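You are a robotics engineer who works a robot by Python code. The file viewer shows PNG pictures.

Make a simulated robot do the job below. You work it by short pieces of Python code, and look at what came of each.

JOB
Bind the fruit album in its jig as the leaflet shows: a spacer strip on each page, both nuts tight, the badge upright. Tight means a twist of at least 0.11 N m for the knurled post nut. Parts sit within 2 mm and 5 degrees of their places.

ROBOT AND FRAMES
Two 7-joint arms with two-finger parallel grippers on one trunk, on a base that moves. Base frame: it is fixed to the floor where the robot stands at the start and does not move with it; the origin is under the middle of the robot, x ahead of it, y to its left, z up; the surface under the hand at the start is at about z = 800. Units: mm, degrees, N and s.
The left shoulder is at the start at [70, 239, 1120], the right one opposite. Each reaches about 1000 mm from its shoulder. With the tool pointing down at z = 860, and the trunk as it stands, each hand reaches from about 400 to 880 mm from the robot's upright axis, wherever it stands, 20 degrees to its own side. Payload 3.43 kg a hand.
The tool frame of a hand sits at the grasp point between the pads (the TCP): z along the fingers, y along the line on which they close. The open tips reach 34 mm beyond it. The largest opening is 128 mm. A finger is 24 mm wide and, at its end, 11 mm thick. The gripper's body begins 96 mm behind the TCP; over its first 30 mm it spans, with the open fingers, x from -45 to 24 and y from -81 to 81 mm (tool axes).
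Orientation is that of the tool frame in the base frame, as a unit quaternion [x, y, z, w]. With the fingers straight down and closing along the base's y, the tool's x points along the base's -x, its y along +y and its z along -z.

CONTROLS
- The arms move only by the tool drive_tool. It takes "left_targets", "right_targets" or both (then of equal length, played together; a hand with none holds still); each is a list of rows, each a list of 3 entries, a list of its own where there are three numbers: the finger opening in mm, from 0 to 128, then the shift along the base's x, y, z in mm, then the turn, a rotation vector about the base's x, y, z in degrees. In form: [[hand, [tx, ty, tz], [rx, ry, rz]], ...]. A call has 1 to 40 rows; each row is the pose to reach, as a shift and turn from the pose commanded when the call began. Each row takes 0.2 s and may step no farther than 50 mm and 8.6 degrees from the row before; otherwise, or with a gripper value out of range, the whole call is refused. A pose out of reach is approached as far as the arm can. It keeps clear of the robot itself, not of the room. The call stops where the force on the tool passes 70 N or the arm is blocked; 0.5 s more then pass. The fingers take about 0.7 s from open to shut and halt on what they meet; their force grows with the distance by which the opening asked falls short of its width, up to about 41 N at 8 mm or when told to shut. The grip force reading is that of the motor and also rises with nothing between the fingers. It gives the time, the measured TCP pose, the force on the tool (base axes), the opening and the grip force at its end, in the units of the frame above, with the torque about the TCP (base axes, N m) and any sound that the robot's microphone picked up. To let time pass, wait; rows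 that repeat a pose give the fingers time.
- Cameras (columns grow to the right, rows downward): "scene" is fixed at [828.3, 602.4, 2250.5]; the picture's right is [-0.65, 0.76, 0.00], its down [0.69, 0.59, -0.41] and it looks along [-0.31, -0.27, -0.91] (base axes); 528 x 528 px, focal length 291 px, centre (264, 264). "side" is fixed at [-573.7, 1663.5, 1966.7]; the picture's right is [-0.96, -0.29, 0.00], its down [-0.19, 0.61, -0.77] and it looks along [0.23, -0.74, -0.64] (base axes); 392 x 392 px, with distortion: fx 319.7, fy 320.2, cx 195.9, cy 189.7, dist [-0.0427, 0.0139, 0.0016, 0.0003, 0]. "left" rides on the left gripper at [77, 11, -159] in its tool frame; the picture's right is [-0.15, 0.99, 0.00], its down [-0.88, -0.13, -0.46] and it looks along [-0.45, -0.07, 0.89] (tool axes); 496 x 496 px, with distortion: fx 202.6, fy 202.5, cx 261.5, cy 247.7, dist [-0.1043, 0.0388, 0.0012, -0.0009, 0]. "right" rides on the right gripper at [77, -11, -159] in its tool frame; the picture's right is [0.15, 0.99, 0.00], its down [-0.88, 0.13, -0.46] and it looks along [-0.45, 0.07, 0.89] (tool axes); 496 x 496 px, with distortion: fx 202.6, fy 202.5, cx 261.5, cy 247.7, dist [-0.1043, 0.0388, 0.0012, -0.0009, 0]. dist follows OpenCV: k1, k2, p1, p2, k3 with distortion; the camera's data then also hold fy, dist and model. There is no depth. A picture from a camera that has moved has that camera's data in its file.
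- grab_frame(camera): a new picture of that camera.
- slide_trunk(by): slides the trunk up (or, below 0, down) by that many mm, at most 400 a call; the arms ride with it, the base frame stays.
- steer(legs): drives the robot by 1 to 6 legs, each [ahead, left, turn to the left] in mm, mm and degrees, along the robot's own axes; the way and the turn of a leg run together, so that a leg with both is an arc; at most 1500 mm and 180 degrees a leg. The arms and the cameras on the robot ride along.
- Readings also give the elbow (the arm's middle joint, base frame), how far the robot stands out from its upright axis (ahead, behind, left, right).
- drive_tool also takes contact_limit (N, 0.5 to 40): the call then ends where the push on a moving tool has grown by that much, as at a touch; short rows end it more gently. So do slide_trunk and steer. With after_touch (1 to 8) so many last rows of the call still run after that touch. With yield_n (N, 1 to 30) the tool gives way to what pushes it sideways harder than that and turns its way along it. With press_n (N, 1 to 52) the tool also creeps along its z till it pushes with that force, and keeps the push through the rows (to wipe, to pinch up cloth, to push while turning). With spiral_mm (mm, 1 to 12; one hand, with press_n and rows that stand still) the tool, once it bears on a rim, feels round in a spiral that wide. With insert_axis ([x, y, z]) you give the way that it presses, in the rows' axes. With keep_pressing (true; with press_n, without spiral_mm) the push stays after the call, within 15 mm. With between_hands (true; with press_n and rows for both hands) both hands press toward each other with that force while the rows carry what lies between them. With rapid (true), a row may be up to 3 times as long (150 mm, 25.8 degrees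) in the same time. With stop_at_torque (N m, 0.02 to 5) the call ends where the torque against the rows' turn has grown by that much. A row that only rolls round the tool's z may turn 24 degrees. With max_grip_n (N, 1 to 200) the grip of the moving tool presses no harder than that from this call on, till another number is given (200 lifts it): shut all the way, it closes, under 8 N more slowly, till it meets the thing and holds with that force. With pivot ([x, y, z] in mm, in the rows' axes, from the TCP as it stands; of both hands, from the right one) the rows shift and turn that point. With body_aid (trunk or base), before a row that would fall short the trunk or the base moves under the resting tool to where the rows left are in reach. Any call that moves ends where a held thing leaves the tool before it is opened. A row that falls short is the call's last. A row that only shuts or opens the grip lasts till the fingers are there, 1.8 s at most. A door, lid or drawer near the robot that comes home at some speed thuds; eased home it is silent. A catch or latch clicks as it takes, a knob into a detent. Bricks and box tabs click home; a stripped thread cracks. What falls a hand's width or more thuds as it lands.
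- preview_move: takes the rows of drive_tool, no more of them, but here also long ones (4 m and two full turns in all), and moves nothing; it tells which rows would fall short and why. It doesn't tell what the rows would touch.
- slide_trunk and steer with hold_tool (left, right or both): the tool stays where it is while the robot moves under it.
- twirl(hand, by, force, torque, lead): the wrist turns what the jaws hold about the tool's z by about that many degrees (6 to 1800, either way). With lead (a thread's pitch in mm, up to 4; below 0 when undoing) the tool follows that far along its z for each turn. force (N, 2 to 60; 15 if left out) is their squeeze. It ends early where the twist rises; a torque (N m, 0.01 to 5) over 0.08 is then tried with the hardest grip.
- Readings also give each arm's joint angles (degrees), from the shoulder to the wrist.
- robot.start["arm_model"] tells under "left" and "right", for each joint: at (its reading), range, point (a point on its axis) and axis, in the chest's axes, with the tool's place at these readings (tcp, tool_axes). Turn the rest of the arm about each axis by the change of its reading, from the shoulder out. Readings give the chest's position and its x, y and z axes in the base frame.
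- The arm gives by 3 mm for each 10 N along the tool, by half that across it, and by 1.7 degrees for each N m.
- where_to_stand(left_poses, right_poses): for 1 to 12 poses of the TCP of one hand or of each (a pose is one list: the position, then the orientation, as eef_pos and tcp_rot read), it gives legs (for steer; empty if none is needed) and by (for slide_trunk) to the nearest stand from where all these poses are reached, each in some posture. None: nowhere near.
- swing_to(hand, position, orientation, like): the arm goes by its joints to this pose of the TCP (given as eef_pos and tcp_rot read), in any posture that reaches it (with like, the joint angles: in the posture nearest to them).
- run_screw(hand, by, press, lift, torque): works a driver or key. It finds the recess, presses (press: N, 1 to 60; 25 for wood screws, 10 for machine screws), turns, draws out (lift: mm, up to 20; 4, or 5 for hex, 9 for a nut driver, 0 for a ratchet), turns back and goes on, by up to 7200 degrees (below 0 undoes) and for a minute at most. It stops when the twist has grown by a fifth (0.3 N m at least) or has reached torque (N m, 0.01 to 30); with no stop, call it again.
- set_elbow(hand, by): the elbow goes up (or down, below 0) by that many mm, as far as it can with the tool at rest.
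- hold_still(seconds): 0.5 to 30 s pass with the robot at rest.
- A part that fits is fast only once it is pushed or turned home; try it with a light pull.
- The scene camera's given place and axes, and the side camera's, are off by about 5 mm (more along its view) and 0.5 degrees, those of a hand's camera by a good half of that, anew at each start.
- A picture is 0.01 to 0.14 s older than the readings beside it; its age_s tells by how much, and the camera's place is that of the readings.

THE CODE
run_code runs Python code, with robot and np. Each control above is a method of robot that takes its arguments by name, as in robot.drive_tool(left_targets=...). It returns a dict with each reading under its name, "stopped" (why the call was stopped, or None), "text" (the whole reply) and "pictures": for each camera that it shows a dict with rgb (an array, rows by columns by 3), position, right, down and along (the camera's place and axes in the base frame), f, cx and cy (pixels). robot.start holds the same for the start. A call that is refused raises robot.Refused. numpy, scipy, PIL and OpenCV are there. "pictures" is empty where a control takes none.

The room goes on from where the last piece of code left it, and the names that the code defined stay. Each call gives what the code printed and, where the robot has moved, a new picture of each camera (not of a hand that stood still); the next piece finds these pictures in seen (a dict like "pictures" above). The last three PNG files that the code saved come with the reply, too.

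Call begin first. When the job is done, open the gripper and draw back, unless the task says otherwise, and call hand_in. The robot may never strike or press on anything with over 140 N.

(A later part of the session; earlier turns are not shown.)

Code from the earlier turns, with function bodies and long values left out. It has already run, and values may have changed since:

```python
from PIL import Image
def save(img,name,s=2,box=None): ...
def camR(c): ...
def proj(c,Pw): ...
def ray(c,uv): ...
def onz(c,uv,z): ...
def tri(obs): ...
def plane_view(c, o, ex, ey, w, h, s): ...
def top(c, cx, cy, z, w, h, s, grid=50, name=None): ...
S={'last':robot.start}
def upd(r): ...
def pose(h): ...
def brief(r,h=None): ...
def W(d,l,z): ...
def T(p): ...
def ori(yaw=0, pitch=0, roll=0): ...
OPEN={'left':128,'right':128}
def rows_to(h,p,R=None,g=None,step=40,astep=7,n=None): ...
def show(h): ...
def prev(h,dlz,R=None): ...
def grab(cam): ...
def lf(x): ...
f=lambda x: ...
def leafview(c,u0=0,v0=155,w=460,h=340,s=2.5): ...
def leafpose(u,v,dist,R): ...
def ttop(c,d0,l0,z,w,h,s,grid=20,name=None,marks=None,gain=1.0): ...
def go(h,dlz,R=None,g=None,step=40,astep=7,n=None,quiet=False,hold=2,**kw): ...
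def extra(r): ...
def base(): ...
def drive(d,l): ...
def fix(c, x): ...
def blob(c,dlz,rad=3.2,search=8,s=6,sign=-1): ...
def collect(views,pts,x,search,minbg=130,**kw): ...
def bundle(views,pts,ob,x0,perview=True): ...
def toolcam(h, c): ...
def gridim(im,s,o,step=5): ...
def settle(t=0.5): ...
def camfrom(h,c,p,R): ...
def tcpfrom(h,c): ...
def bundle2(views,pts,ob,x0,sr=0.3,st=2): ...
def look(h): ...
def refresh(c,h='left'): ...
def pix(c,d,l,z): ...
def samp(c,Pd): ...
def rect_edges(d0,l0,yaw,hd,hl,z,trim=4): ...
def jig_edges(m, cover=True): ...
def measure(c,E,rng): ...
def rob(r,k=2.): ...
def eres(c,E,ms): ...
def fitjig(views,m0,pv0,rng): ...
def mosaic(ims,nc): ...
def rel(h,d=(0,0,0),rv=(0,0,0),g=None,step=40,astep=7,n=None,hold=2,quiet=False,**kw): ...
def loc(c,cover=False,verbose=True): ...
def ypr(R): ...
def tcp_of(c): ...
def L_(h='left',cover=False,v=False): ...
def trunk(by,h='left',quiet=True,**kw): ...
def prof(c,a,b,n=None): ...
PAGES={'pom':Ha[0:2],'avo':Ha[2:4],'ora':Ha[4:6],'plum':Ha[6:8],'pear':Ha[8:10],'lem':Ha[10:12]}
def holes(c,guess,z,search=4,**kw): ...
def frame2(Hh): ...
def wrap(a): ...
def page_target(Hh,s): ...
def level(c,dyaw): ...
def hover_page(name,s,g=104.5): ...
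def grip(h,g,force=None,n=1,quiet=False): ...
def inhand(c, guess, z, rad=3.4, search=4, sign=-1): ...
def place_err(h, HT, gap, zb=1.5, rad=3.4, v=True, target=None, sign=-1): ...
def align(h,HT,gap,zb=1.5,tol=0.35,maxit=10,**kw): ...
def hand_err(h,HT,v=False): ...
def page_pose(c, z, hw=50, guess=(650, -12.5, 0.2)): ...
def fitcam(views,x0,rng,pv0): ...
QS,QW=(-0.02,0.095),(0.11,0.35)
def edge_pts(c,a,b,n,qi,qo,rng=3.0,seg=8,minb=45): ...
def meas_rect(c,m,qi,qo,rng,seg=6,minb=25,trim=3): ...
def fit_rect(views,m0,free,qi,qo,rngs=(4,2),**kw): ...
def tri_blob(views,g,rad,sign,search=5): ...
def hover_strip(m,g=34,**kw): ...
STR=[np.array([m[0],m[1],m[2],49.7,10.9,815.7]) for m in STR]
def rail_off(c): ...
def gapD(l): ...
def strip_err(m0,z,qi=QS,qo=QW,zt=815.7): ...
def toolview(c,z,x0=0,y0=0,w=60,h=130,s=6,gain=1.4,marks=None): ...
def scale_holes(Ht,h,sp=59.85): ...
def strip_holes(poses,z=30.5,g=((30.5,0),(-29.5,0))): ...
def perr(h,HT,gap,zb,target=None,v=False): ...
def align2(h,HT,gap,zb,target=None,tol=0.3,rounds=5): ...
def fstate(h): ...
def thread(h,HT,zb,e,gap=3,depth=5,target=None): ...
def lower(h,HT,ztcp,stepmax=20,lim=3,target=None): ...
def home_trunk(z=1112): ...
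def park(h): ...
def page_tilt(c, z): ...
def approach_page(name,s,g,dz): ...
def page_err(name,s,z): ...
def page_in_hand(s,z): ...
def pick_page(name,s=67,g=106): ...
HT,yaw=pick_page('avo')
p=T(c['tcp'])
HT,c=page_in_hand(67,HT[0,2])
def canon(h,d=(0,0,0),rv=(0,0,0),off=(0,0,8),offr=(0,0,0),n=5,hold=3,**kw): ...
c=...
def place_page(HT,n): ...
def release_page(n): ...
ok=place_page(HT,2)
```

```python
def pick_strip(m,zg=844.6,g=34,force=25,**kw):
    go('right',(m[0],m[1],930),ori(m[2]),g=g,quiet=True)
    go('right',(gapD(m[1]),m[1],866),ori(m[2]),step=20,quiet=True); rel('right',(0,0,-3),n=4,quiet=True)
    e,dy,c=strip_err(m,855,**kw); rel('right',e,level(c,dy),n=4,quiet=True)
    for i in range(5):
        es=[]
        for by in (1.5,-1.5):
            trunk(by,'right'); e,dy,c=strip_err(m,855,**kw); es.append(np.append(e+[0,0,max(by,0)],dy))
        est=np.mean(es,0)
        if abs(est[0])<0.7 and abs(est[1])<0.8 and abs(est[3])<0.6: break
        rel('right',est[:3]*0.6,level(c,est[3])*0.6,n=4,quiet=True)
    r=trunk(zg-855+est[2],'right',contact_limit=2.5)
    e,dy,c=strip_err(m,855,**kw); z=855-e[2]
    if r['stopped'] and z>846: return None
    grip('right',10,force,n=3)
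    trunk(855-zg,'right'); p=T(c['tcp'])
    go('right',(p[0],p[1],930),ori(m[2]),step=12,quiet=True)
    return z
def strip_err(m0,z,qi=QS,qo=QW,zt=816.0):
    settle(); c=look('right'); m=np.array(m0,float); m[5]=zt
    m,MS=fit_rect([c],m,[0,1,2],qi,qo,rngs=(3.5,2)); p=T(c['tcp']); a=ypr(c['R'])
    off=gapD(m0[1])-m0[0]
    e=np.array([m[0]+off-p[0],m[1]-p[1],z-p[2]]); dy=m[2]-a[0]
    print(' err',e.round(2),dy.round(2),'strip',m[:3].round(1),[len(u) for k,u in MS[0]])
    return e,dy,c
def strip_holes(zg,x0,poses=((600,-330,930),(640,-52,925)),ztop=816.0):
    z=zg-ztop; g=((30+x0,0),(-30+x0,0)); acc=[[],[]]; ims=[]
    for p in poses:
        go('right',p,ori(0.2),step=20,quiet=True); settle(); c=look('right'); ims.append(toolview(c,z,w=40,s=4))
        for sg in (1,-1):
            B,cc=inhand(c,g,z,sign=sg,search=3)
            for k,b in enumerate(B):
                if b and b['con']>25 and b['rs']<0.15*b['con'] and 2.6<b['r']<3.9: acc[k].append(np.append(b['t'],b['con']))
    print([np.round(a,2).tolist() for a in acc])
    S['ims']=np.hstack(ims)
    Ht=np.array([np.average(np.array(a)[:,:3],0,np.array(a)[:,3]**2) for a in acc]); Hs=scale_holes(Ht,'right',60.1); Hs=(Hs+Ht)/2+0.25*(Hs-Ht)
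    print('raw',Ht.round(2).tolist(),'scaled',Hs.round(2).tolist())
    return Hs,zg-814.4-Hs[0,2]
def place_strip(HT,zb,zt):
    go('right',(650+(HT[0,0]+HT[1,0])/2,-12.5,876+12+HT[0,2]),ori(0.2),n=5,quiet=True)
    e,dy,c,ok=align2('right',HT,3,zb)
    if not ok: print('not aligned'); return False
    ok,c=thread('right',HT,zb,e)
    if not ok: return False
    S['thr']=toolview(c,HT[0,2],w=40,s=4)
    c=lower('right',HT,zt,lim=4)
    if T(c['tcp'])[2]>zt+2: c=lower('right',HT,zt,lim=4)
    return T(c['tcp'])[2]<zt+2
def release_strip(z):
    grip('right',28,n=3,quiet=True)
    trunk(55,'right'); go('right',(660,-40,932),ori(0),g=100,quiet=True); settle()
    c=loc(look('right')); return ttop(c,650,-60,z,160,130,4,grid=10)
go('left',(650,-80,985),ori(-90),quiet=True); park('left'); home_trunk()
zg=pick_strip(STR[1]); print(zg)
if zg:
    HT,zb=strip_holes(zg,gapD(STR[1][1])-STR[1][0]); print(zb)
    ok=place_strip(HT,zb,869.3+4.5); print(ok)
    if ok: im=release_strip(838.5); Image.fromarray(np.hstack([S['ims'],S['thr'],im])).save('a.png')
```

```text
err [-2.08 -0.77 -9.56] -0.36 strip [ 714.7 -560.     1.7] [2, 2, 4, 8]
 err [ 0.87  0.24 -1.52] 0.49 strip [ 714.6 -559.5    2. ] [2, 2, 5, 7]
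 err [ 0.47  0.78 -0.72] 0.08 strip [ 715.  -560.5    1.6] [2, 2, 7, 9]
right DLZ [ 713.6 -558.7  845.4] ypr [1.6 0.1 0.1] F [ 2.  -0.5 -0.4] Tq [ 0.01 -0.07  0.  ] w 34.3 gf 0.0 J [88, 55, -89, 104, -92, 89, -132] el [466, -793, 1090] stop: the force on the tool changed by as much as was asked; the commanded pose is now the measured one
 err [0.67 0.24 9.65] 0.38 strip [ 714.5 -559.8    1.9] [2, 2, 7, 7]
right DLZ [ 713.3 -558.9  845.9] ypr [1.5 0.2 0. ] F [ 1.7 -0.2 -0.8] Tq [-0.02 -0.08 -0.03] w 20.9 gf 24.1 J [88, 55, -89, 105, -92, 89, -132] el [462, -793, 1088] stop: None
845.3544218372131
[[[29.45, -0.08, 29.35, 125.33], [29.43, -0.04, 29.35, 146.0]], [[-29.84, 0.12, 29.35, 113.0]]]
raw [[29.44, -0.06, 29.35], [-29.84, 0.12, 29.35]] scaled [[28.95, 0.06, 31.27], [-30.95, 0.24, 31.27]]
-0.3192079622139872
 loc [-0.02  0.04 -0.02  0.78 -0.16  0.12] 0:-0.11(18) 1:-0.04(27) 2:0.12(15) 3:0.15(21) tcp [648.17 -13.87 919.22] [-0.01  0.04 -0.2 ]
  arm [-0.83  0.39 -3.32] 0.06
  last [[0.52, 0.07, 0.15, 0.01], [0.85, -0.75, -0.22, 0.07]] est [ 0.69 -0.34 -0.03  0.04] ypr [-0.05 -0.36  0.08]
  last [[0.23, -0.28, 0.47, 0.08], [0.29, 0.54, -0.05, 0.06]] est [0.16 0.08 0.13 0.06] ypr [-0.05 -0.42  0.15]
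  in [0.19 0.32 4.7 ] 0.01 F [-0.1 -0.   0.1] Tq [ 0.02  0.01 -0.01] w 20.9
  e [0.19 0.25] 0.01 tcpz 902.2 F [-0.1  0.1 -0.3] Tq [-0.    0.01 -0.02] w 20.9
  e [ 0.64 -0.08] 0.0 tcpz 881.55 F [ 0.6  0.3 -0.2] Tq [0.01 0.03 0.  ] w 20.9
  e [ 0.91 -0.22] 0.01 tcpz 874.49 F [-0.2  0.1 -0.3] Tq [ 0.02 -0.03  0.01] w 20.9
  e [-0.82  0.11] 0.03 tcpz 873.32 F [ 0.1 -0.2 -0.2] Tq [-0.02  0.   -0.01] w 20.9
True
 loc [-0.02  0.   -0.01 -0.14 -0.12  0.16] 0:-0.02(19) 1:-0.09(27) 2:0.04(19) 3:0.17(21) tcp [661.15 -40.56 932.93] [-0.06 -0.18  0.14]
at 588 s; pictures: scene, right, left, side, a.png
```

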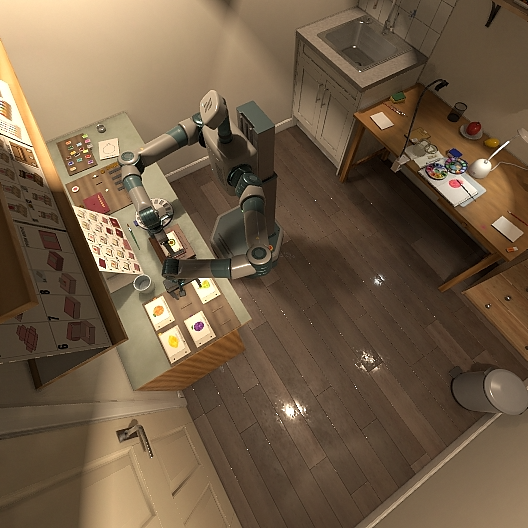

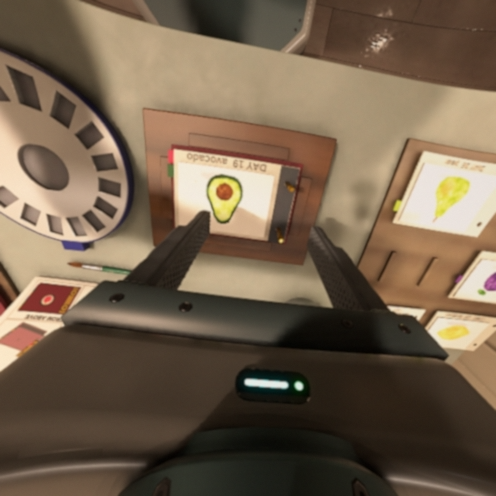

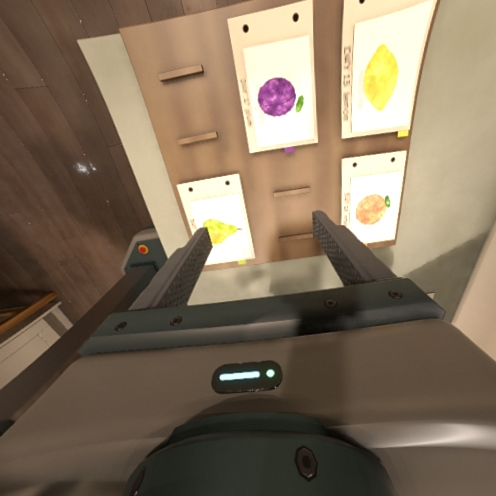

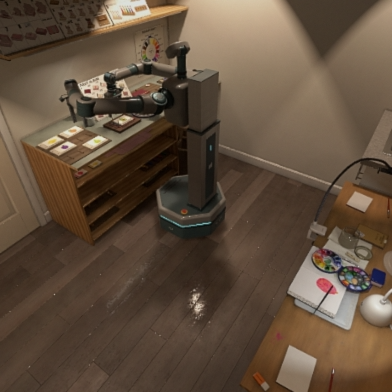

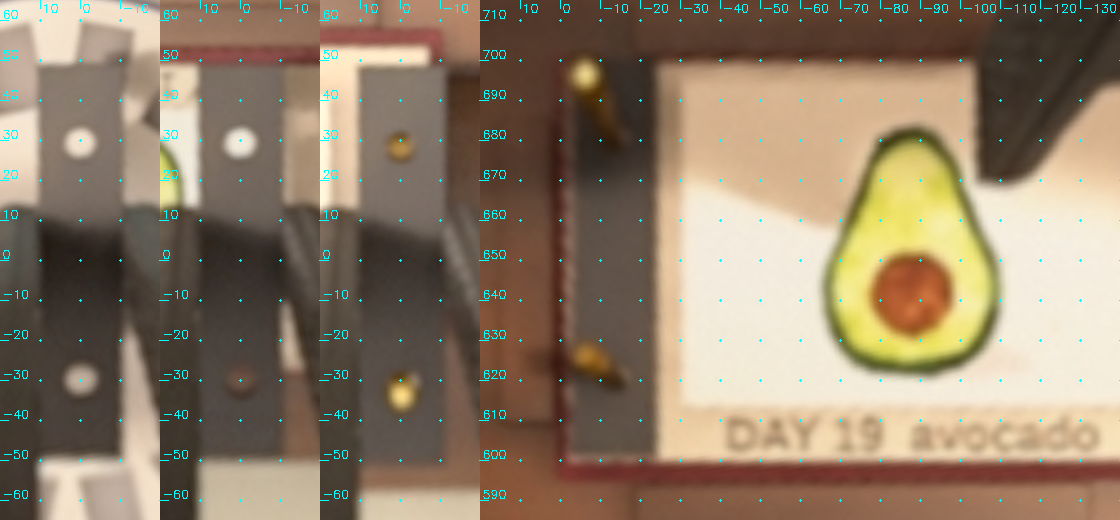

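```python
def gapD(l): return 713.3+(-511.5-l)*0.0305
def approach_page(name,s,g,dz,tolD=0.9):
    t,yaw,sp=page_target(PAGES[name],s)
    go('left',(t[0],t[1],950),ori(yaw),g=g,quiet=True)
    go('left',(t[0],t[1],868),ori(yaw),g=g,step=20,quiet=True); rel('left',(0,0,-2),n=4,quiet=True)
    e,dy,c=page_err(name,s,857); rel('left',e,level(c,dy),n=4,quiet=True)
    for i in range(5):
        es=[]
        for by in (1.5,-1.5):
            trunk(by); e,dy,c=page_err(name,s,857); es.append(np.append(e+[0,0,max(by,0)],dy))
        est=np.mean(es,0)
        if abs(est[0])<tolD and abs(est[1])<2 and abs(est[3])<0.4: break
        rel('left',est[:3]*0.6,level(c,est[3])*0.6,n=4,quiet=True)
    r=trunk(-dz+est[2],contact_limit=2.5)
    if r['stopped']: return None
    e,dy,c=page_err(name,s,857); return 857-e[2],yaw
def do_page(name,n,mid=None):
    res=pick_page(name,g=108)
    if not res: return False
    HT,yaw=res; p=T(pose('left')[0])
    r=go('left',(p[0],p[1],935),ori(yaw),step=8,quiet=True)
    if r['stopped']: return False
    if p[0]>760:
        r=go('left',(690,min(p[1],300),935),ori(-90),step=15,quiet=True)
        if r['stopped']: return False
    if mid: mid()
    r=go('left',(650,-79.7,925),ori(-89.8),step=15,quiet=True)
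    if r['stopped']: return False
    HT,c=page_in_hand(67,HT[0,2]); S['HT']=HT
    ok=place_page(HT,n)
    if ok: S['im']=release_page(n)
    return ok
go('right',(660,-60,985),ori(0),quiet=True); park('right'); home_trunk()
ok=do_page('ora',3); print(ok)
if ok: Image.fromarray(S['im']).save('a.png')
```

```text
err [ 3.28 -0.88 -7.26] -0.24 pr [-0.31 -0.17] z 864.3 864.2
 err [ 0.34 -0.05 -1.  ] -0.14 pr [0.01 0.17] z 858.1 857.9
 err [0.55 0.1  0.18] -0.19 pr [0.03 0.23] z 856.8 856.8
 err [ 0.07 -0.29 13.09] -0.15 pr [0.03 0.19] z 843.7 844.1
  HT [[66.88, -29.72], [66.7, 30.13]] z by spacing 27.12 widths [99.6 99.5] F [0.1 0.3 0.1] Tq [ 0.03 -0.01  0.03] w 98.9 22.9
  HT [[66.81, -29.73], [66.66, 30.14]] z by spacing 27.06 widths [99.6 99.5] F [-0.3  0.3 -0.1] Tq [ 0.01 -0.02  0.03] w 98.9 22.9
  HT [[66.86, -29.57], [66.59, 30.19]] z by spacing 27.38 widths [99.3 99.6] F [ 0.  -0.   0.3] Tq [-0.01 -0.    0.01] w 98.9 23.3
 loc [ 0.02  0.02  0.01  0.55 -0.53  0.01] 0:0.08(18) 1:0.15(20) 2:-0.09(21) 3:-0.47(3) tcp [649.99 -79.54 927.36] [-89.72   0.04  -0.02]
  arm [ 0.86 -0.73 -0.18] -0.26
  last [[0.27, -0.5, -0.33, -0.26], [0.11, -0.56, -0.16, -0.2]] est [ 0.19 -0.53 -0.25 -0.23] ypr [-89.36  -0.26   0.01]
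  last [[-0.15, -0.34, -0.01, -0.23], [0.32, -0.62, -0.11, -0.18]] est [ 0.05 -0.3  -0.04 -0.21] ypr [-89.38  -0.31   0.08]
  last [[0.57, 0.37, -1.08, -0.24], [0.42, 0.29, -0.43, -0.21]] est [ 0.25  0.17 -0.38 -0.22] ypr [-89.35  -0.23   0.05]
  last [[0.91, -0.09, -1.74, -0.25], [0.78, -0.08, -1.03, -0.18]] est [ 0.39 -0.04 -0.64 -0.22] ypr [-89.38  -0.25   0.06]
  last [[0.57, 0.19, -0.99, -0.23], [0.5, 0.06, -0.71, -0.27]] est [ 0.23  0.05 -0.37 -0.23] ypr [-89.29  -0.29   0.1 ]
  in [-0.16 -0.06  4.7 ] -0.2 F [-0.3  0.2 -0.2] Tq [-0.01  0.02 -0.01] w 98.9
  e [-0.12 -0.06] -0.21 tcpz 899.59 F [ 0.3 -0.  -0.5] Tq [-0.02 -0.01  0.  ] w 98.9
  e [0.22 0.03] -0.2 tcpz 879.4 F [-0.   0.3  0.1] Tq [ 0.02 -0.03  0.04] w 98.9
  e [ 0.13 -0.26] -0.23 tcpz 872.02 F [-0.4  0.4 -0.3] Tq [-0.01 -0.03  0.  ] w 98.9
widths [99.3 99.4]
 loc [-0.02  0.01 -0.01 -0.09  0.53 -0.88] 0:0.07(20) 1:0.02(22) 2:-0.12(21) 3:-0.09(21) tcp [649.96 -79.17 923.52] [-89.34  -0.31   0.09]
centre D 650.27 width 100.22 yaw [0.65 0.4 ]
True
at 650 s; pictures: scene, right, left, side, a.png
```

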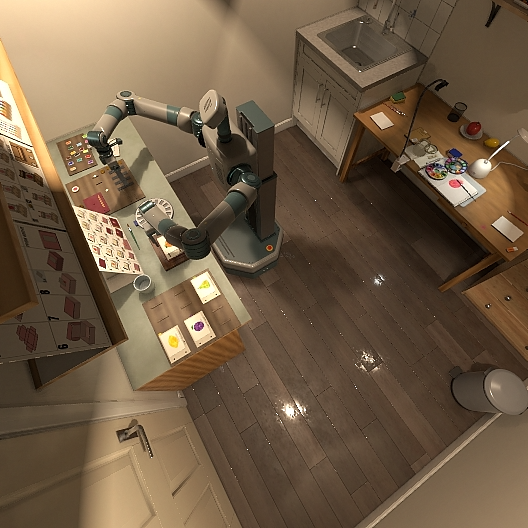

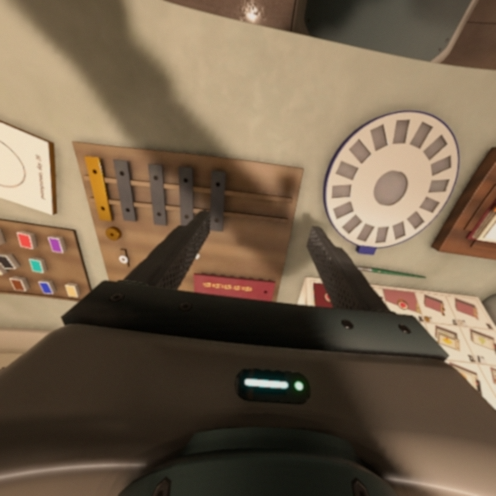

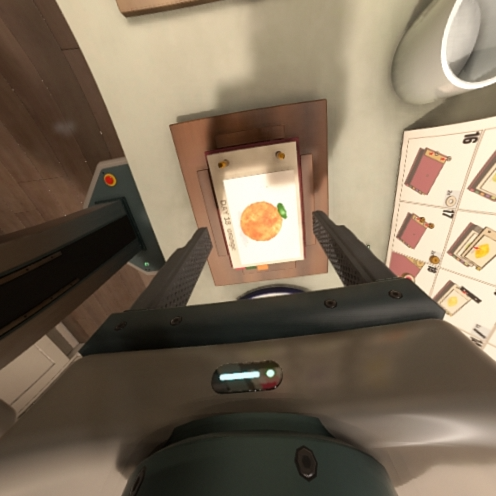

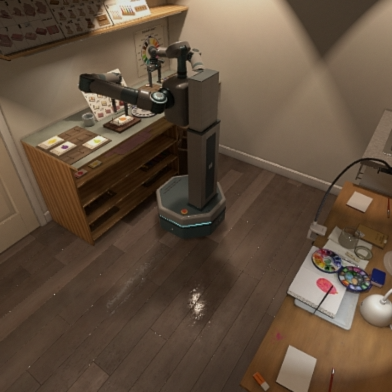

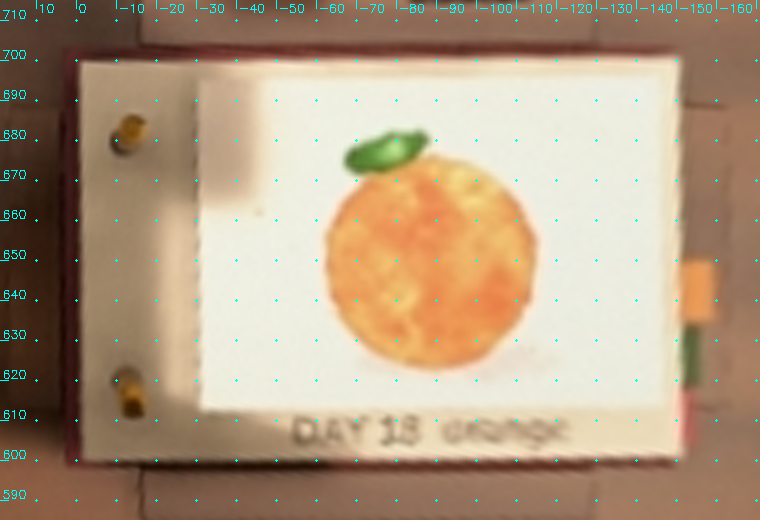

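```python
def strip_holes(zg,x0,poses=((560,-480,930),(600,-330,930),(640,-52,925)),ztop=816.0):
    z=zg-ztop; g=((30+x0,0),(-30+x0,0)); acc=[[],[]]; ims=[]
    for p in poses:
        r=go('right',p,ori(0.2),step=20,quiet=True); assert not r['stopped']
        settle(); c=look('right'); ims.append(toolview(c,z,w=40,s=4))
        for sg in (1,-1):
            B,cc=inhand(c,g,z,sign=sg,search=3)
            for k,b in enumerate(B):
                if b and b['con']>25 and b['rs']<0.15*b['con'] and 2.6<b['r']<3.9: acc[k].append(np.append(b['t'],b['con']))
    print([np.round(a,2).tolist() for a in acc])
    S['ims']=np.hstack(ims)
    Ht=np.array([np.average(np.array(a)[:,:3],0,np.array(a)[:,3]**2) for a in acc]); Hs=scale_holes(Ht,'right',59.9); Hs=(Hs+Ht)/2
    print('raw',Ht.round(2).tolist(),'scaled',Hs.round(2).tolist())
    return Hs,1.8
def do_strip(i):
    zg=pick_strip(STR[i]); print('zg',zg)
    if not zg: return False
    HT,zb=strip_holes(zg,gapD(STR[i][1])-STR[i][0]); S['HT']=HT
    ok=place_strip(HT,zb,869.3+4.5*i)
    if ok: S['im']=np.hstack([S['ims'],S['thr'],release_strip(834+4.5*i)])
    return ok
go('left',(650,-80,985),ori(-90),quiet=True); park('left'); home_trunk()
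ok=do_strip(2); print(ok)
if ok: Image.fromarray(S['im']).save('a.png')
```

```text
err [-2.15  2.16 -9.96] -0.3 strip [ 714.9 -608.8    1.9] [2, 2, 6, 7]
 err [-0.62  1.43 -0.12] -0.28 strip [ 714.8 -609.3    1.5] [2, 1, 5, 7]
 err [-0.06  0.98  1.32] -0.04 strip [ 715.5 -608.9    1.7] [2, 6, 5]
 err [ 0.24  1.27 -0.43] 0.23 strip [ 714.5 -609.8    2. ] [2, 2, 6, 6]
 err [1.   1.83 0.18] -1.16 strip [ 715.4 -607.8    0.6] [2, 6, 6]
 err [-0.13 -0.29 -2.03] 0.13 strip [ 715.5 -609.5    1.9] [2, 2, 6, 7]
 err [ 0.13  0.46 -0.36] -0.02 strip [ 715.4 -608.6    1.7] [2, 1, 7, 6]
 err [ 0.01  0.84 10.3 ] 0.12 strip [ 715.1 -609.2    1.8] [2, 2, 7, 7]
right DLZ [ 715.5 -608.3  844.6] ypr [ 1.8 -0.   0. ] F [ 0.2 -0.4  0.1] Tq [0.02 0.01 0.  ] w 20.9 gf 23.7 J [86, 59, -88, 101, -92, 89, -140] el [442, -813, 1092] stop: None
zg 844.7037039501165
[[[30.6, 0.03, 28.7, 127.0], [30.56, 0.05, 28.7, 145.0]], [[-29.32, 0.24, 28.7, 132.33], [-29.63, 0.23, 28.7, 109.0]]]
raw [[30.58, 0.04, 28.7], [-29.45, 0.24, 28.7]] scaled [[30.63, 0.03, 28.51], [-29.34, 0.23, 28.51]]
 loc [-0.03  0.02 -0.01  0.72  0.17 -0.75] 0:-0.09(18) 1:-0.12(27) 2:-0.06(15) 3:0.01(21) tcp [650.03 -12.76 917.  ] [ 0.32 -0.02 -0.27]
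  arm [-0.55  0.32 -2.82] 0.21
  last [[0.75, -0.01, -0.08, 0.18], [0.36, 0.26, 0.33, 0.18]] est [0.55 0.13 0.12 0.18] ypr [-0.18  0.13  0.03]
  last [[-0.82, 0.84, 0.36, 0.19], [-0.54, 0.89, 0.06, 0.17]] est [-0.42  0.54  0.13  0.18] ypr [-0.17  0.07  0.04]
  last [[-0.09, 1.02, -0.14, 0.18], [-0.25, 0.54, 0.19, 0.19]] est [-0.08  0.4   0.01  0.18] ypr [-0.19  0.14  0.12]
  last [[0.25, 0.59, 0.4, 0.16], [-0.15, 0.31, 0.38, 0.18]] est [0.02 0.21 0.18 0.18] ypr [-0.18  0.16  0.  ]
  in [0.1  0.27 4.98] 0.24 F [-0.2  0.1 -0.2] Tq [-0.02  0.   -0.01] w 20.9
  e [0.06 0.21] 0.24 tcpz 901.28 F [ 0.5  0.3 -0.1] Tq [ 0.   -0.01  0.03] w 20.9
  e [0.33 0.7 ] 0.22 tcpz 881.3 F [-0.3 -0.  -0.3] Tq [-0.04 -0.02  0.02] w 20.9
  e [0.11 0.54] 0.2 tcpz 878.76 F [ 0.1 -0.   0.2] Tq [ 0.02 -0.02  0.04] w 20.9
 loc [-0.02  0.05  0.01  0.99  0.05 -0.51] 0:-0.04(19) 1:-0.06(27) 2:-0.02(19) 3:0.25(21) tcp [658.49 -39.86 934.24] [-0.11  0.23  0.15]
True
at 717 s; pictures: scene, right, left, side, a.png
```

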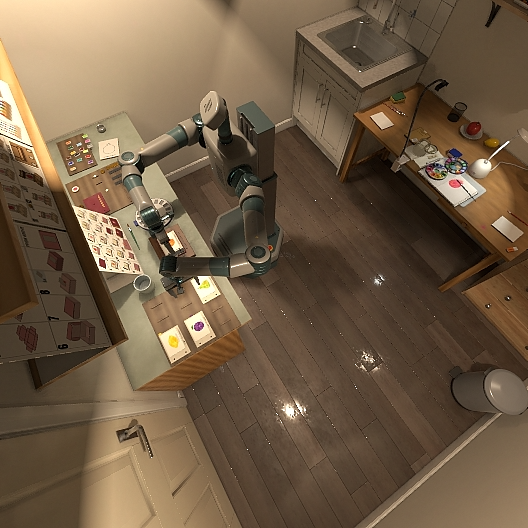

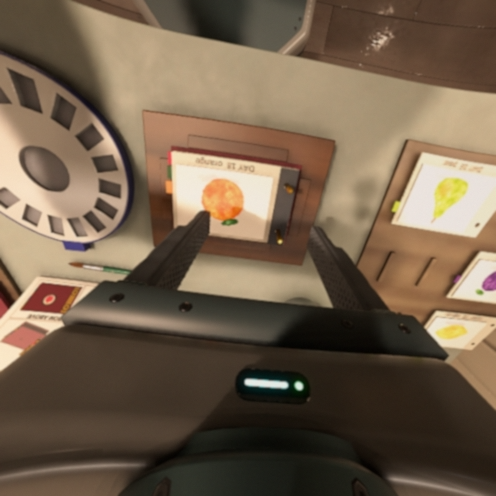

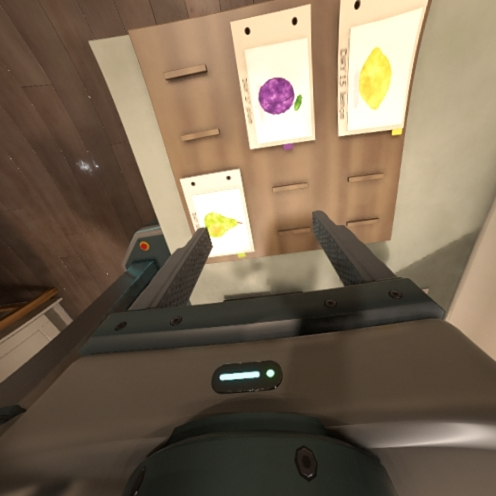

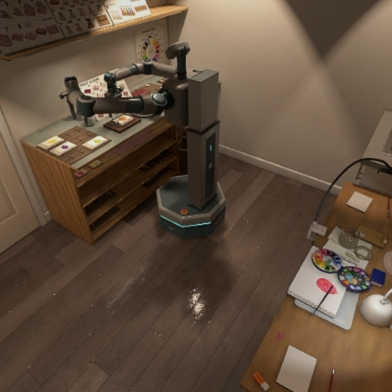

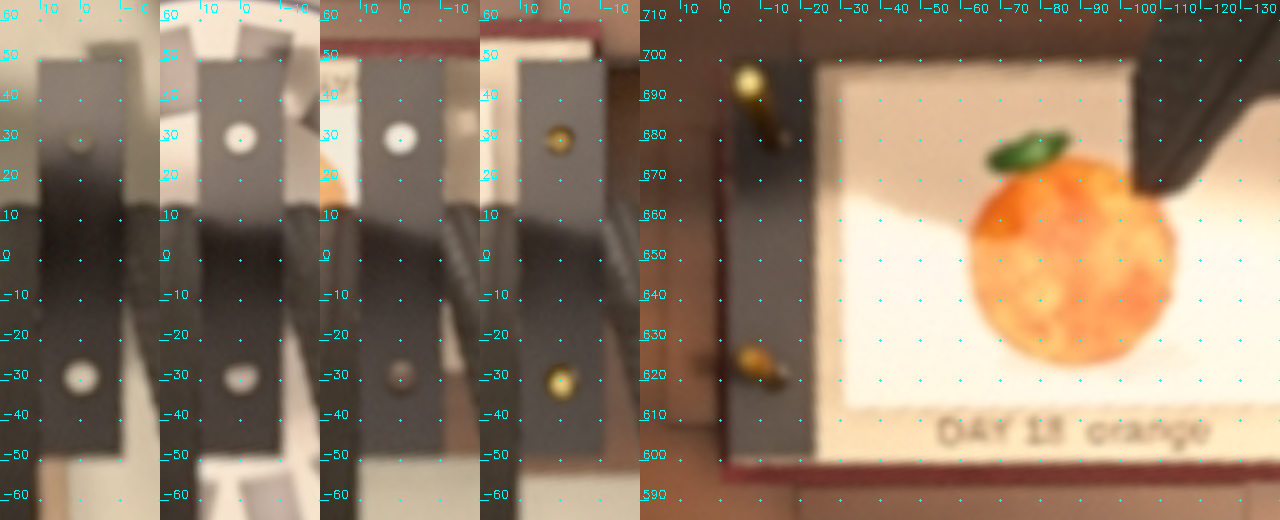

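```python
go('right',(660,-60,985),ori(0),quiet=True); park('right'); home_trunk()
ok=do_page('plum',4); print(ok)
if ok: Image.fromarray(S['im']).save('a.png')
```

```text
err [-1.92  0.64 -6.71] 0.12 pr [-0.06 -0.18] z 863.8 863.6
 err [ 0.19 -0.09 -1.16] 0.08 pr [-0.01 -0.15] z 858.3 858.1
 err [0.4  0.42 0.26] 0.12 pr [ 0.  -0.1] z 856.7 856.8
 err [ 0.79 -0.07 12.9 ] 0.14 pr [-0.05 -0.2 ] z 844.0 844.2
  HT [[67.13, -30.18], [67.22, 29.89]] z by spacing 26.61 widths [99.9 99.8] F [-0.4  0.3  0.1] Tq [ 0.01  0.01 -0.01] w 98.9 23.3
  HT [[67.07, -30.15], [67.15, 29.91]] z by spacing 26.65 widths [99.9 99.8] F [-0.  -0.4 -0.1] Tq [ 0.   -0.01  0.03] w 98.9 23.6
  HT [[67.04, -29.95], [67.04, 29.99]] z by spacing 27.04 widths [ 99.6 100. ] F [ 0.1  0.  -0.6] Tq [ 0.    0.   -0.01] w 98.9 23.4
 loc [ 0.01 -0.03 -0.   -0.62 -0.11 -0.44] 0:0.05(19) 1:-0.02(21) 2:-0.04(21) 3:-0.40(3) tcp [650.   -78.85 926.27] [-89.92   0.47   0.04]
  arm [ 1.61  0.07 -2.4 ] 0.15
  last [[-1.47, 0.02, -0.44, 0.13], [-1.7, 0.06, -1.01, 0.13]] est [-1.58  0.04 -0.72  0.13] ypr [-89.95  -0.29  -0.3 ]
  last [[-0.19, 0.34, -0.93, 0.11], [-0.32, 0.32, -0.21, 0.1]] est [-0.16  0.21 -0.35  0.12] ypr [-89.91  -0.3   -0.27]
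  in [-0.25  0.1   4.84] 0.16 F [-0.  -0.  -0.1] Tq [-0.   -0.02  0.01] w 98.9
  e [-0.22  0.12] 0.17 tcpz 899.56 F [-0.2 -0.4 -0.2] Tq [-0.01 -0.    0.  ] w 98.9
  e [-0.26 -0.13] 0.1 tcpz 880.24 F [ 0.3 -0.1 -0.2] Tq [-0.02 -0.05  0.03] w 98.9
  e [-0.06  0.51] 0.14 tcpz 876.2 F [ 0.2  0.5 -0.2] Tq [-0.02  0.   -0.02] w 98.9
widths [100. 100.]
 loc [-0.01  0.02  0.01  0.29  0.1   0.19] 0:0.09(20) 1:0.06(22) 2:-0.10(21) 3:-0.10(21) tcp [649.98 -79.84 927.82] [-89.92  -0.07   0.11]
centre D 650.17 width 100.04 yaw [0.22 0.17]
True
at 767 s; pictures: scene, right, left, side, a.png
```

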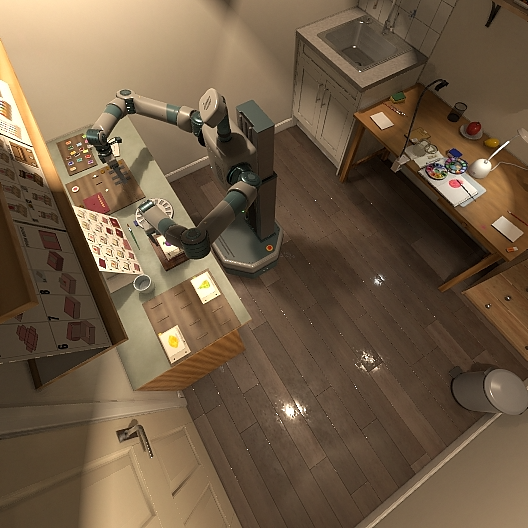

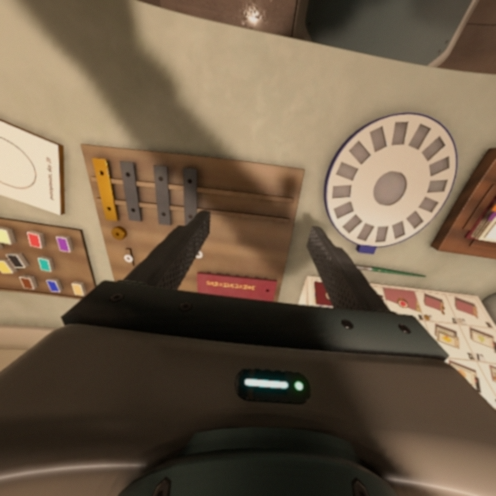

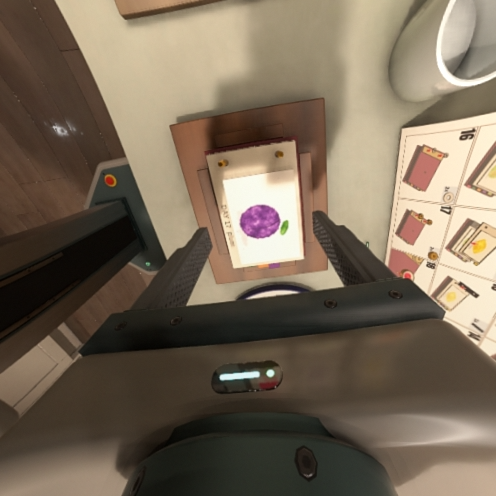

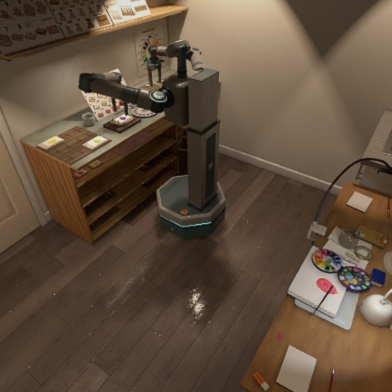

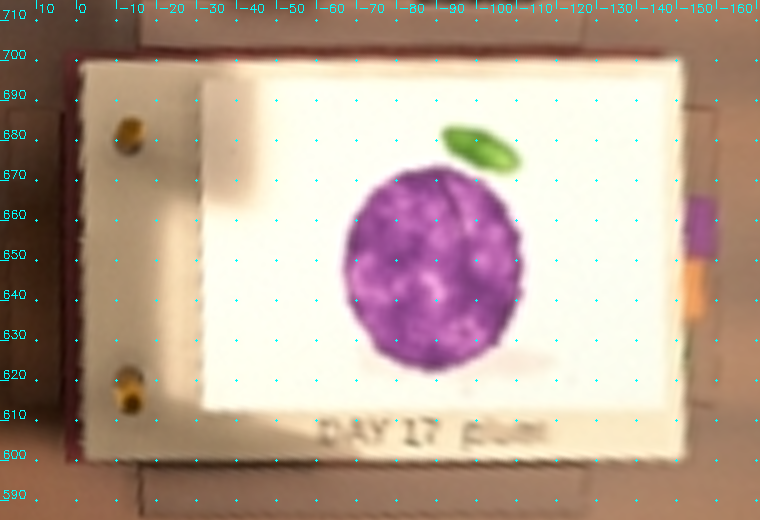

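```python
go('left',(650,-80,985),ori(-90),quiet=True); park('left'); home_trunk()
ok=do_strip(3); print(ok)
if ok: Image.fromarray(S['im']).save('a.png')
```

```text
err [-2.18  1.86 -6.21] 0.32 strip [ 715.7 -659.2    1.9] [2, 2, 6, 8]
 err [ 0.2  -0.08 -2.52] 0.86 strip [ 715.8 -659.2    2.8] [2, 2, 8, 6]
 err [ 0.22 -0.12 -0.02] -0.27 strip [ 715.9 -659.8    1.6] [2, 6, 7]
 err [0.56 0.29 9.43] 0.28 strip [ 715.9 -659.1    2.2] [2, 6, 5]
right DLZ [ 716.  -658.9  845. ] ypr [ 2.   0.3 -0.3] F [-0.4 -0.1 -0.5] Tq [-0.02 -0.01  0.  ] w 20.8 gf 21.5 J [86, 63, -87, 98, -92, 89, -147] el [416, -827, 1088] stop: None
zg 845.5693779910657
[[[30.85, 0.14, 29.57, 123.33], [30.81, 0.1, 29.57, 130.0]], [[-29.14, 0.57, 29.57, 111.0], [-29.27, 0.17, 29.57, 105.67], [-28.93, 0.27, 29.57, 97.33]]]
raw [[30.83, 0.12, 29.57], [-29.12, 0.35, 29.57]] scaled [[30.85, 0.12, 29.49], [-29.08, 0.34, 29.49]]
 loc [-0.03  0.01 -0.02  0.36  0.14 -0.39] 0:-0.07(18) 1:-0.13(27) 2:-0.00(15) 3:0.10(21) tcp [650.6  -13.34 915.14] [ 0.13 -0.03 -0.02]
  arm [ 0.12  0.41 -2.64] -0.13
  last [[-0.01, -1.05, -0.81, -0.12], [-0.43, -0.68, -0.35, -0.05]] est [-0.22 -0.87 -0.58 -0.08] ypr [ 0.03 -0.16 -0.13]
  last [[-0.7, -0.81, -0.6, -0.07], [-0.43, -0.93, 0.03, -0.08]] est [-0.35 -0.54 -0.18 -0.08] ypr [ 0.06 -0.09 -0.1 ]
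  last [[-0.15, -0.23, -0.5, -0.1], [-0.41, -0.1, -0.02, -0.11]] est [-0.14 -0.08 -0.13 -0.09] ypr [ 0.09 -0.15 -0.11]
  in [-0.31 -0.23  4.33] -0.05 F [ 0.2  0.  -0.2] Tq [ 0.04 -0.02  0.01] w 20.8
  e [-0.28 -0.19] -0.06 tcpz 902.92 F [-0.1 -0.1  0. ] Tq [0.01 0.   0.02] w 20.8
  e [-0.61 -0.23] -0.05 tcpz 882.78 F [-0.3 -0.6  0. ] Tq [-0.02  0.    0.  ] w 20.8
 loc [-0.01  0.01  0.02  0.27 -0.19 -0.8 ] 0:-0.10(20) 1:-0.13(27) 2:0.03(18) 3:0.28(20) tcp [661.33 -39.06 929.09] [ 0.02  0.03 -0.02]
True
at 823 s; pictures: scene, right, left, side, a.png
```

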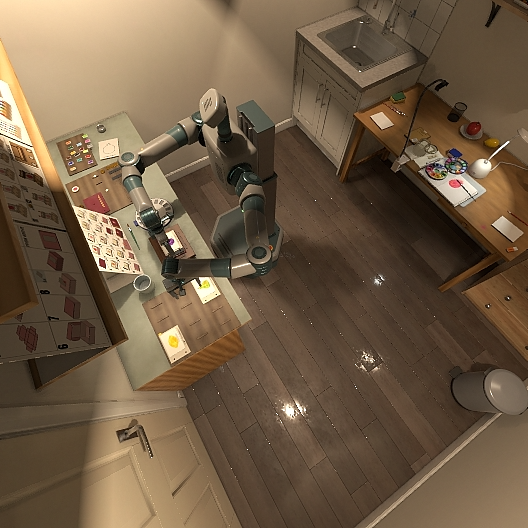

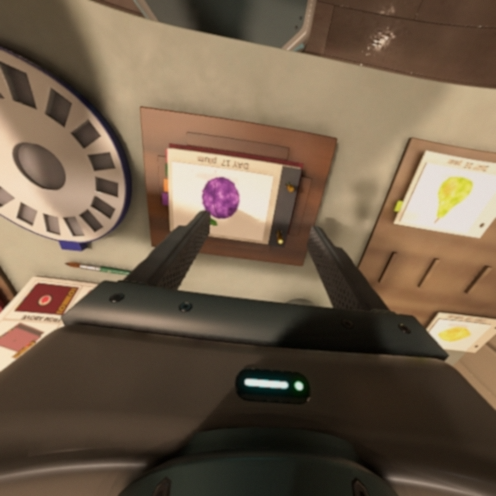

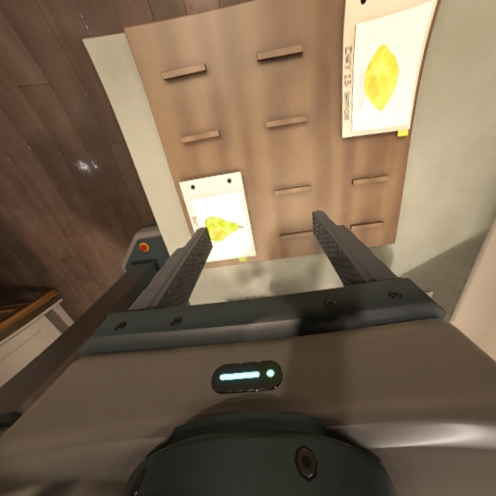

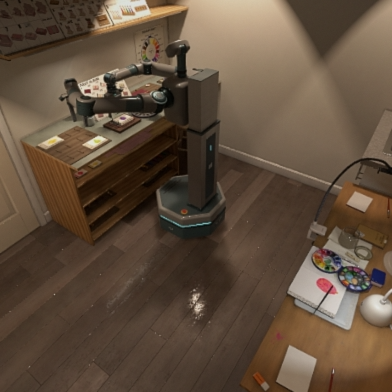

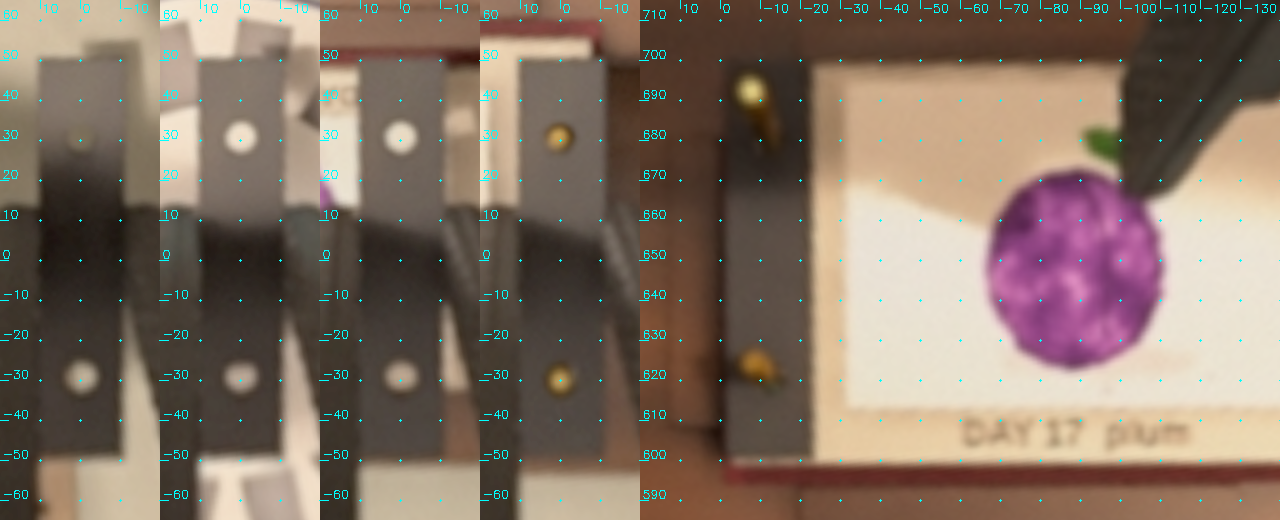

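```python
go('right',(660,-60,985),ori(0),quiet=True); park('right'); home_trunk()
ok=do_page('pear',5); print(ok)
if ok: Image.fromarray(S['im']).save('a.png')
```

```text
err [ 3.85 -0.49 -5.54] -0.09 pr [-0.04 -0.09] z 862.0 863.0
 err [-0.78 -0.97 -2.37] -0.1 pr [-0.01 -0.04] z 859.3 859.4
 err [-1.14 -0.53 -1.46] -0.09 pr [0.01 0.  ] z 858.3 858.6
 err [-0.43  0.04 -2.06] -0.13 pr [ 0.01 -0.01] z 858.7 859.5
 err [ 0.04  0.04 -0.64] -0.12 pr [-0.02 -0.03] z 857.5 857.8
 err [ 0.27  0.06 13.29] -0.0 pr [-0.02 -0.06] z 843.7 843.8
  HT [[66.67, -29.89], [66.64, 30.03]] z by spacing 26.7 widths [99.7 99.7] F [-0.  -0.2  0.2] Tq [0.01 0.   0.  ] w 99.1 24.0
  HT [[66.61, -29.89], [66.58, 30.03]] z by spacing 26.67 widths [99.7 99.7] F [-0.7  0.2 -0.1] Tq [0.01 0.   0.  ] w 99.1 23.9
  HT [[66.57, -29.78], [66.57, 30.04]] z by spacing 26.99 widths [ 99.5 100. ] F [ 0.1  0.  -0.5] Tq [-0.01 -0.03 -0.03] w 99.1 23.9
 loc [ 0.   -0.   -0.01 -0.23  0.02 -0.04] 0:0.09(19) 1:0.03(22) 2:0.01(21) 3:-0.39(3) tcp [649.49 -80.17 924.12] [-89.81   0.23   0.15]
  arm [-1.73 -0.91 -1.49] -0.01
  last [[1.02, 0.04, -0.19, -0.03], [1.42, -0.32, -0.02, -0.01]] est [ 1.22 -0.14 -0.1  -0.02] ypr [-89.81  -0.12  -0.27]
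  last [[0.3, 0.29, 0.96, -0.03], [0.82, 1.05, 0.31, 0.01]] est [ 0.35  0.42  0.4  -0.02] ypr [-89.82  -0.08  -0.27]
  last [[-0.91, 0.89, -0.64, -0.04], [-0.53, 0.63, -0.38, -0.01]] est [-0.37  0.39 -0.26 -0.02] ypr [-89.8   -0.17  -0.29]
  last [[0.12, 0.12, 0.02, -0.03], [-0.0, 0.19, -0.66, -0.02]] est [ 0.03  0.07 -0.15 -0.02] ypr [-89.8   -0.16  -0.27]
  in [-0.38  0.41  5.2 ] -0.02 F [ 0.3 -0.2 -0. ] Tq [ 0.    0.   -0.01] w 99.1
  e [-0.3   0.41] -0.02 tcpz 899.04 F [-0.3 -0.2 -0.2] Tq [0.02 0.02 0.01] w 99.1
  e [-0.43  0.15] -0.03 tcpz 880.2 F [ 0.2  0.2 -0.2] Tq [ 0.03 -0.02  0.  ] w 99.1
widths [ 99.4 100. ]
 loc [ 0.01  0.02  0.02  0.44 -0.31 -0.41] 0:0.09(20) 1:0.05(22) 2:-0.12(21) 3:-0.04(21) tcp [650.64 -79.2  932.67] [-89.75  -0.19  -0.39]
centre D 650.73 width 99.79 yaw [0.3  0.03]
True
at 878 s; pictures: scene, right, left, side, a.png
```

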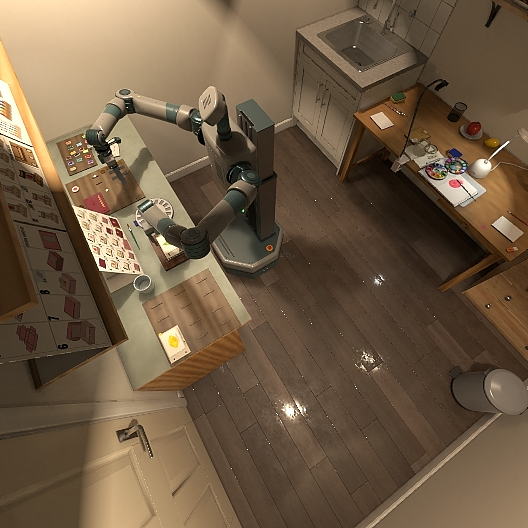

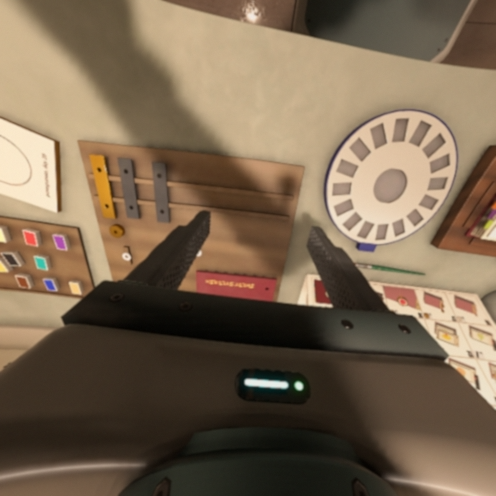

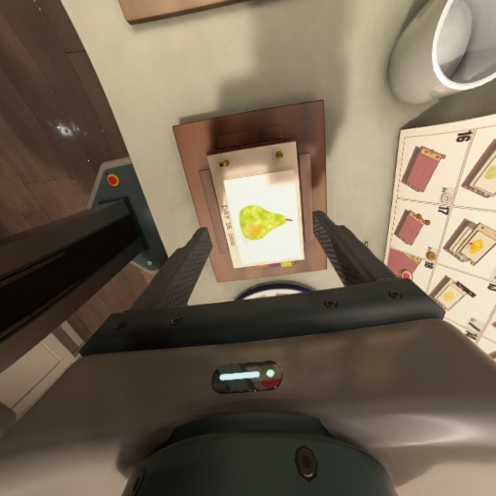

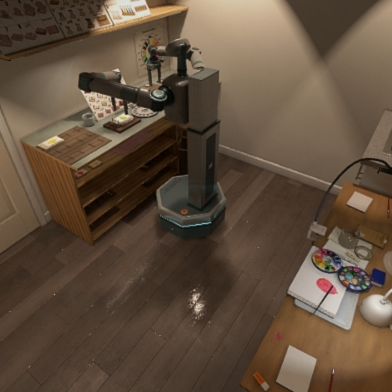

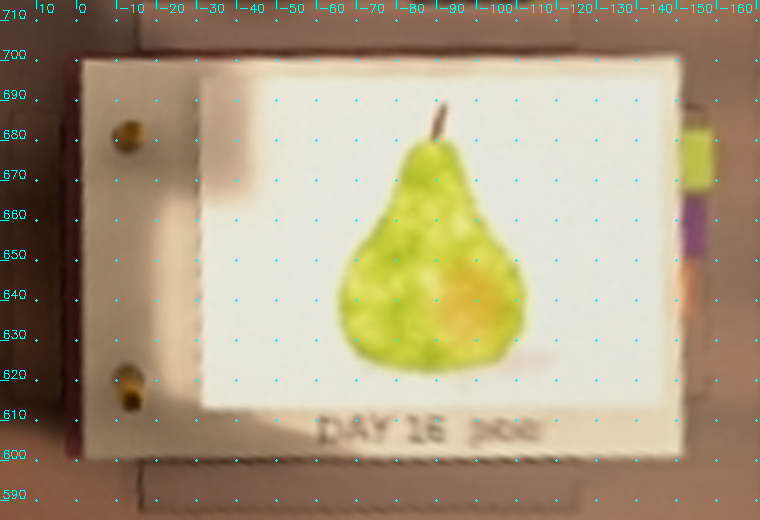

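```python
def do_strip(i):
    zg=pick_strip(STR[i]); print('zg',zg)
    if not zg: return False
    HT,zb=strip_holes(zg,gapD(STR[i][1])-STR[i][0]); S['HT']=HT
    ok=place_strip(HT,zb,869.3+4.15*i)
    if ok: S['im']=np.hstack([S['ims'],S['thr'],release_strip(833.7+4.05*i)])
    return ok
go('left',(650,-80,985),ori(-90),quiet=True); park('left'); home_trunk()
ok=do_strip(4); print(ok)
if ok: Image.fromarray(S['im']).save('a.png')
prev('left',(857,406,845),ori(-90))
```

```text
err [-0.53  0.48 -9.29] -1.31 strip [ 717.5 -706.3    0.9] [2, 2, 7, 6]
 err [ 0.85 -0.73 -1.34] 0.6 strip [ 718.1 -706.6    1.6] [2, 2, 7, 7]
 err [ 0.75 -1.27 -0.66] 0.62 strip [ 717.9 -705.9    1.6] [2, 2, 7, 7]
 err [ 0.49 -1.45 -1.33] 0.37 strip [ 717.4 -706.7    1.7] [2, 2, 7, 7]
 err [ 0.66 -2.08 -0.64] 0.17 strip [ 717.9 -706.9    1.6] [2, 1, 8, 7]
 err [ 0.07 -0.91 -0.62] -0.66 strip [ 717.5 -706.9    0.8] [2, 1, 7, 7]
 err [ 1.43 -0.99 -0.43] 0.48 strip [ 719.1 -707.     1.9] [2, 1, 8, 6]
 err [-0.81  0.2  -0.83] 0.68 strip [ 718.6 -706.     2.1] [2, 2, 7, 6]
 err [-1.11 -0.28  0.05] 0.77 strip [ 719.  -707.     2.1] [2, 2, 7, 6]
 err [-0.37  0.62 -2.12] -0.13 strip [ 717.9 -706.8    1.7] [2, 2, 6, 6]
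 err [-0.09  0.27 -0.65] -0.26 strip [ 719.  -706.2    1.5] [2, 2, 6, 6]
 err [0.06 0.99 9.86] -0.31 strip [ 718.4 -706.8    1.4] [2, 2, 6, 6]
right DLZ [ 719.7 -706.5  845.1] ypr [1.8 0.1 0. ] F [ 0.5 -0.4  0.1] Tq [ 0.02 -0.    0.03] w 21.1 gf 23.8 J [86, 65, -87, 93, -92, 89, -154] el [402, -836, 1089] stop: None
zg 845.1376954473658
[[[31.08, 0.04, 29.14, 123.67], [31.07, 0.03, 29.14, 148.33]], [[-28.95, 0.32, 29.14, 116.33], [-28.96, 0.24, 29.14, 103.67], [-28.9, 0.24, 29.14, 131.67]]]
raw [[31.07, 0.04, 29.14], [-28.93, 0.27, 29.14]] scaled [[31.11, 0.03, 28.98], [-28.84, 0.26, 28.98]]
 loc [-0.03  0.02 -0.03  0.33  0.1  -0.13] 0:-0.09(18) 1:-0.16(27) 2:0.04(15) 3:0.15(20) tcp [652.33 -12.78 918.95] [ 0.06  0.07 -0.33]
  arm [ 0.62 -1.04 -0.06] -0.11
  last [[-0.84, 0.81, -0.17, -0.09], [-0.82, 1.53, -0.44, -0.08]] est [-0.83  1.17 -0.3  -0.09] ypr [ 0.05 -0.29  0.27]
  last [[0.62, 0.99, 0.35, -0.08], [0.78, 0.28, 0.67, -0.06]] est [ 0.44  0.4   0.32 -0.08] ypr [ 0.03 -0.24  0.29]
  last [[0.54, -0.19, 0.84, -0.15], [0.87, -0.92, 0.44, -0.14]] est [ 0.36 -0.28  0.33 -0.11] ypr [ 0.11 -0.25  0.29]
  last [[0.65, -0.33, 0.67, -0.11], [0.75, 0.27, 0.43, -0.12]] est [ 0.32 -0.01  0.25 -0.11] ypr [ 0.09 -0.26  0.25]
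  last [[1.03, -1.45, 0.08, -0.1], [1.16, -1.44, 0.61, -0.05]] est [ 0.48 -0.63  0.15 -0.1 ] ypr [ 0.02 -0.25  0.3 ]
not aligned
False
every row is in reach
at 948 s; pictures: scene, right, left, side
```

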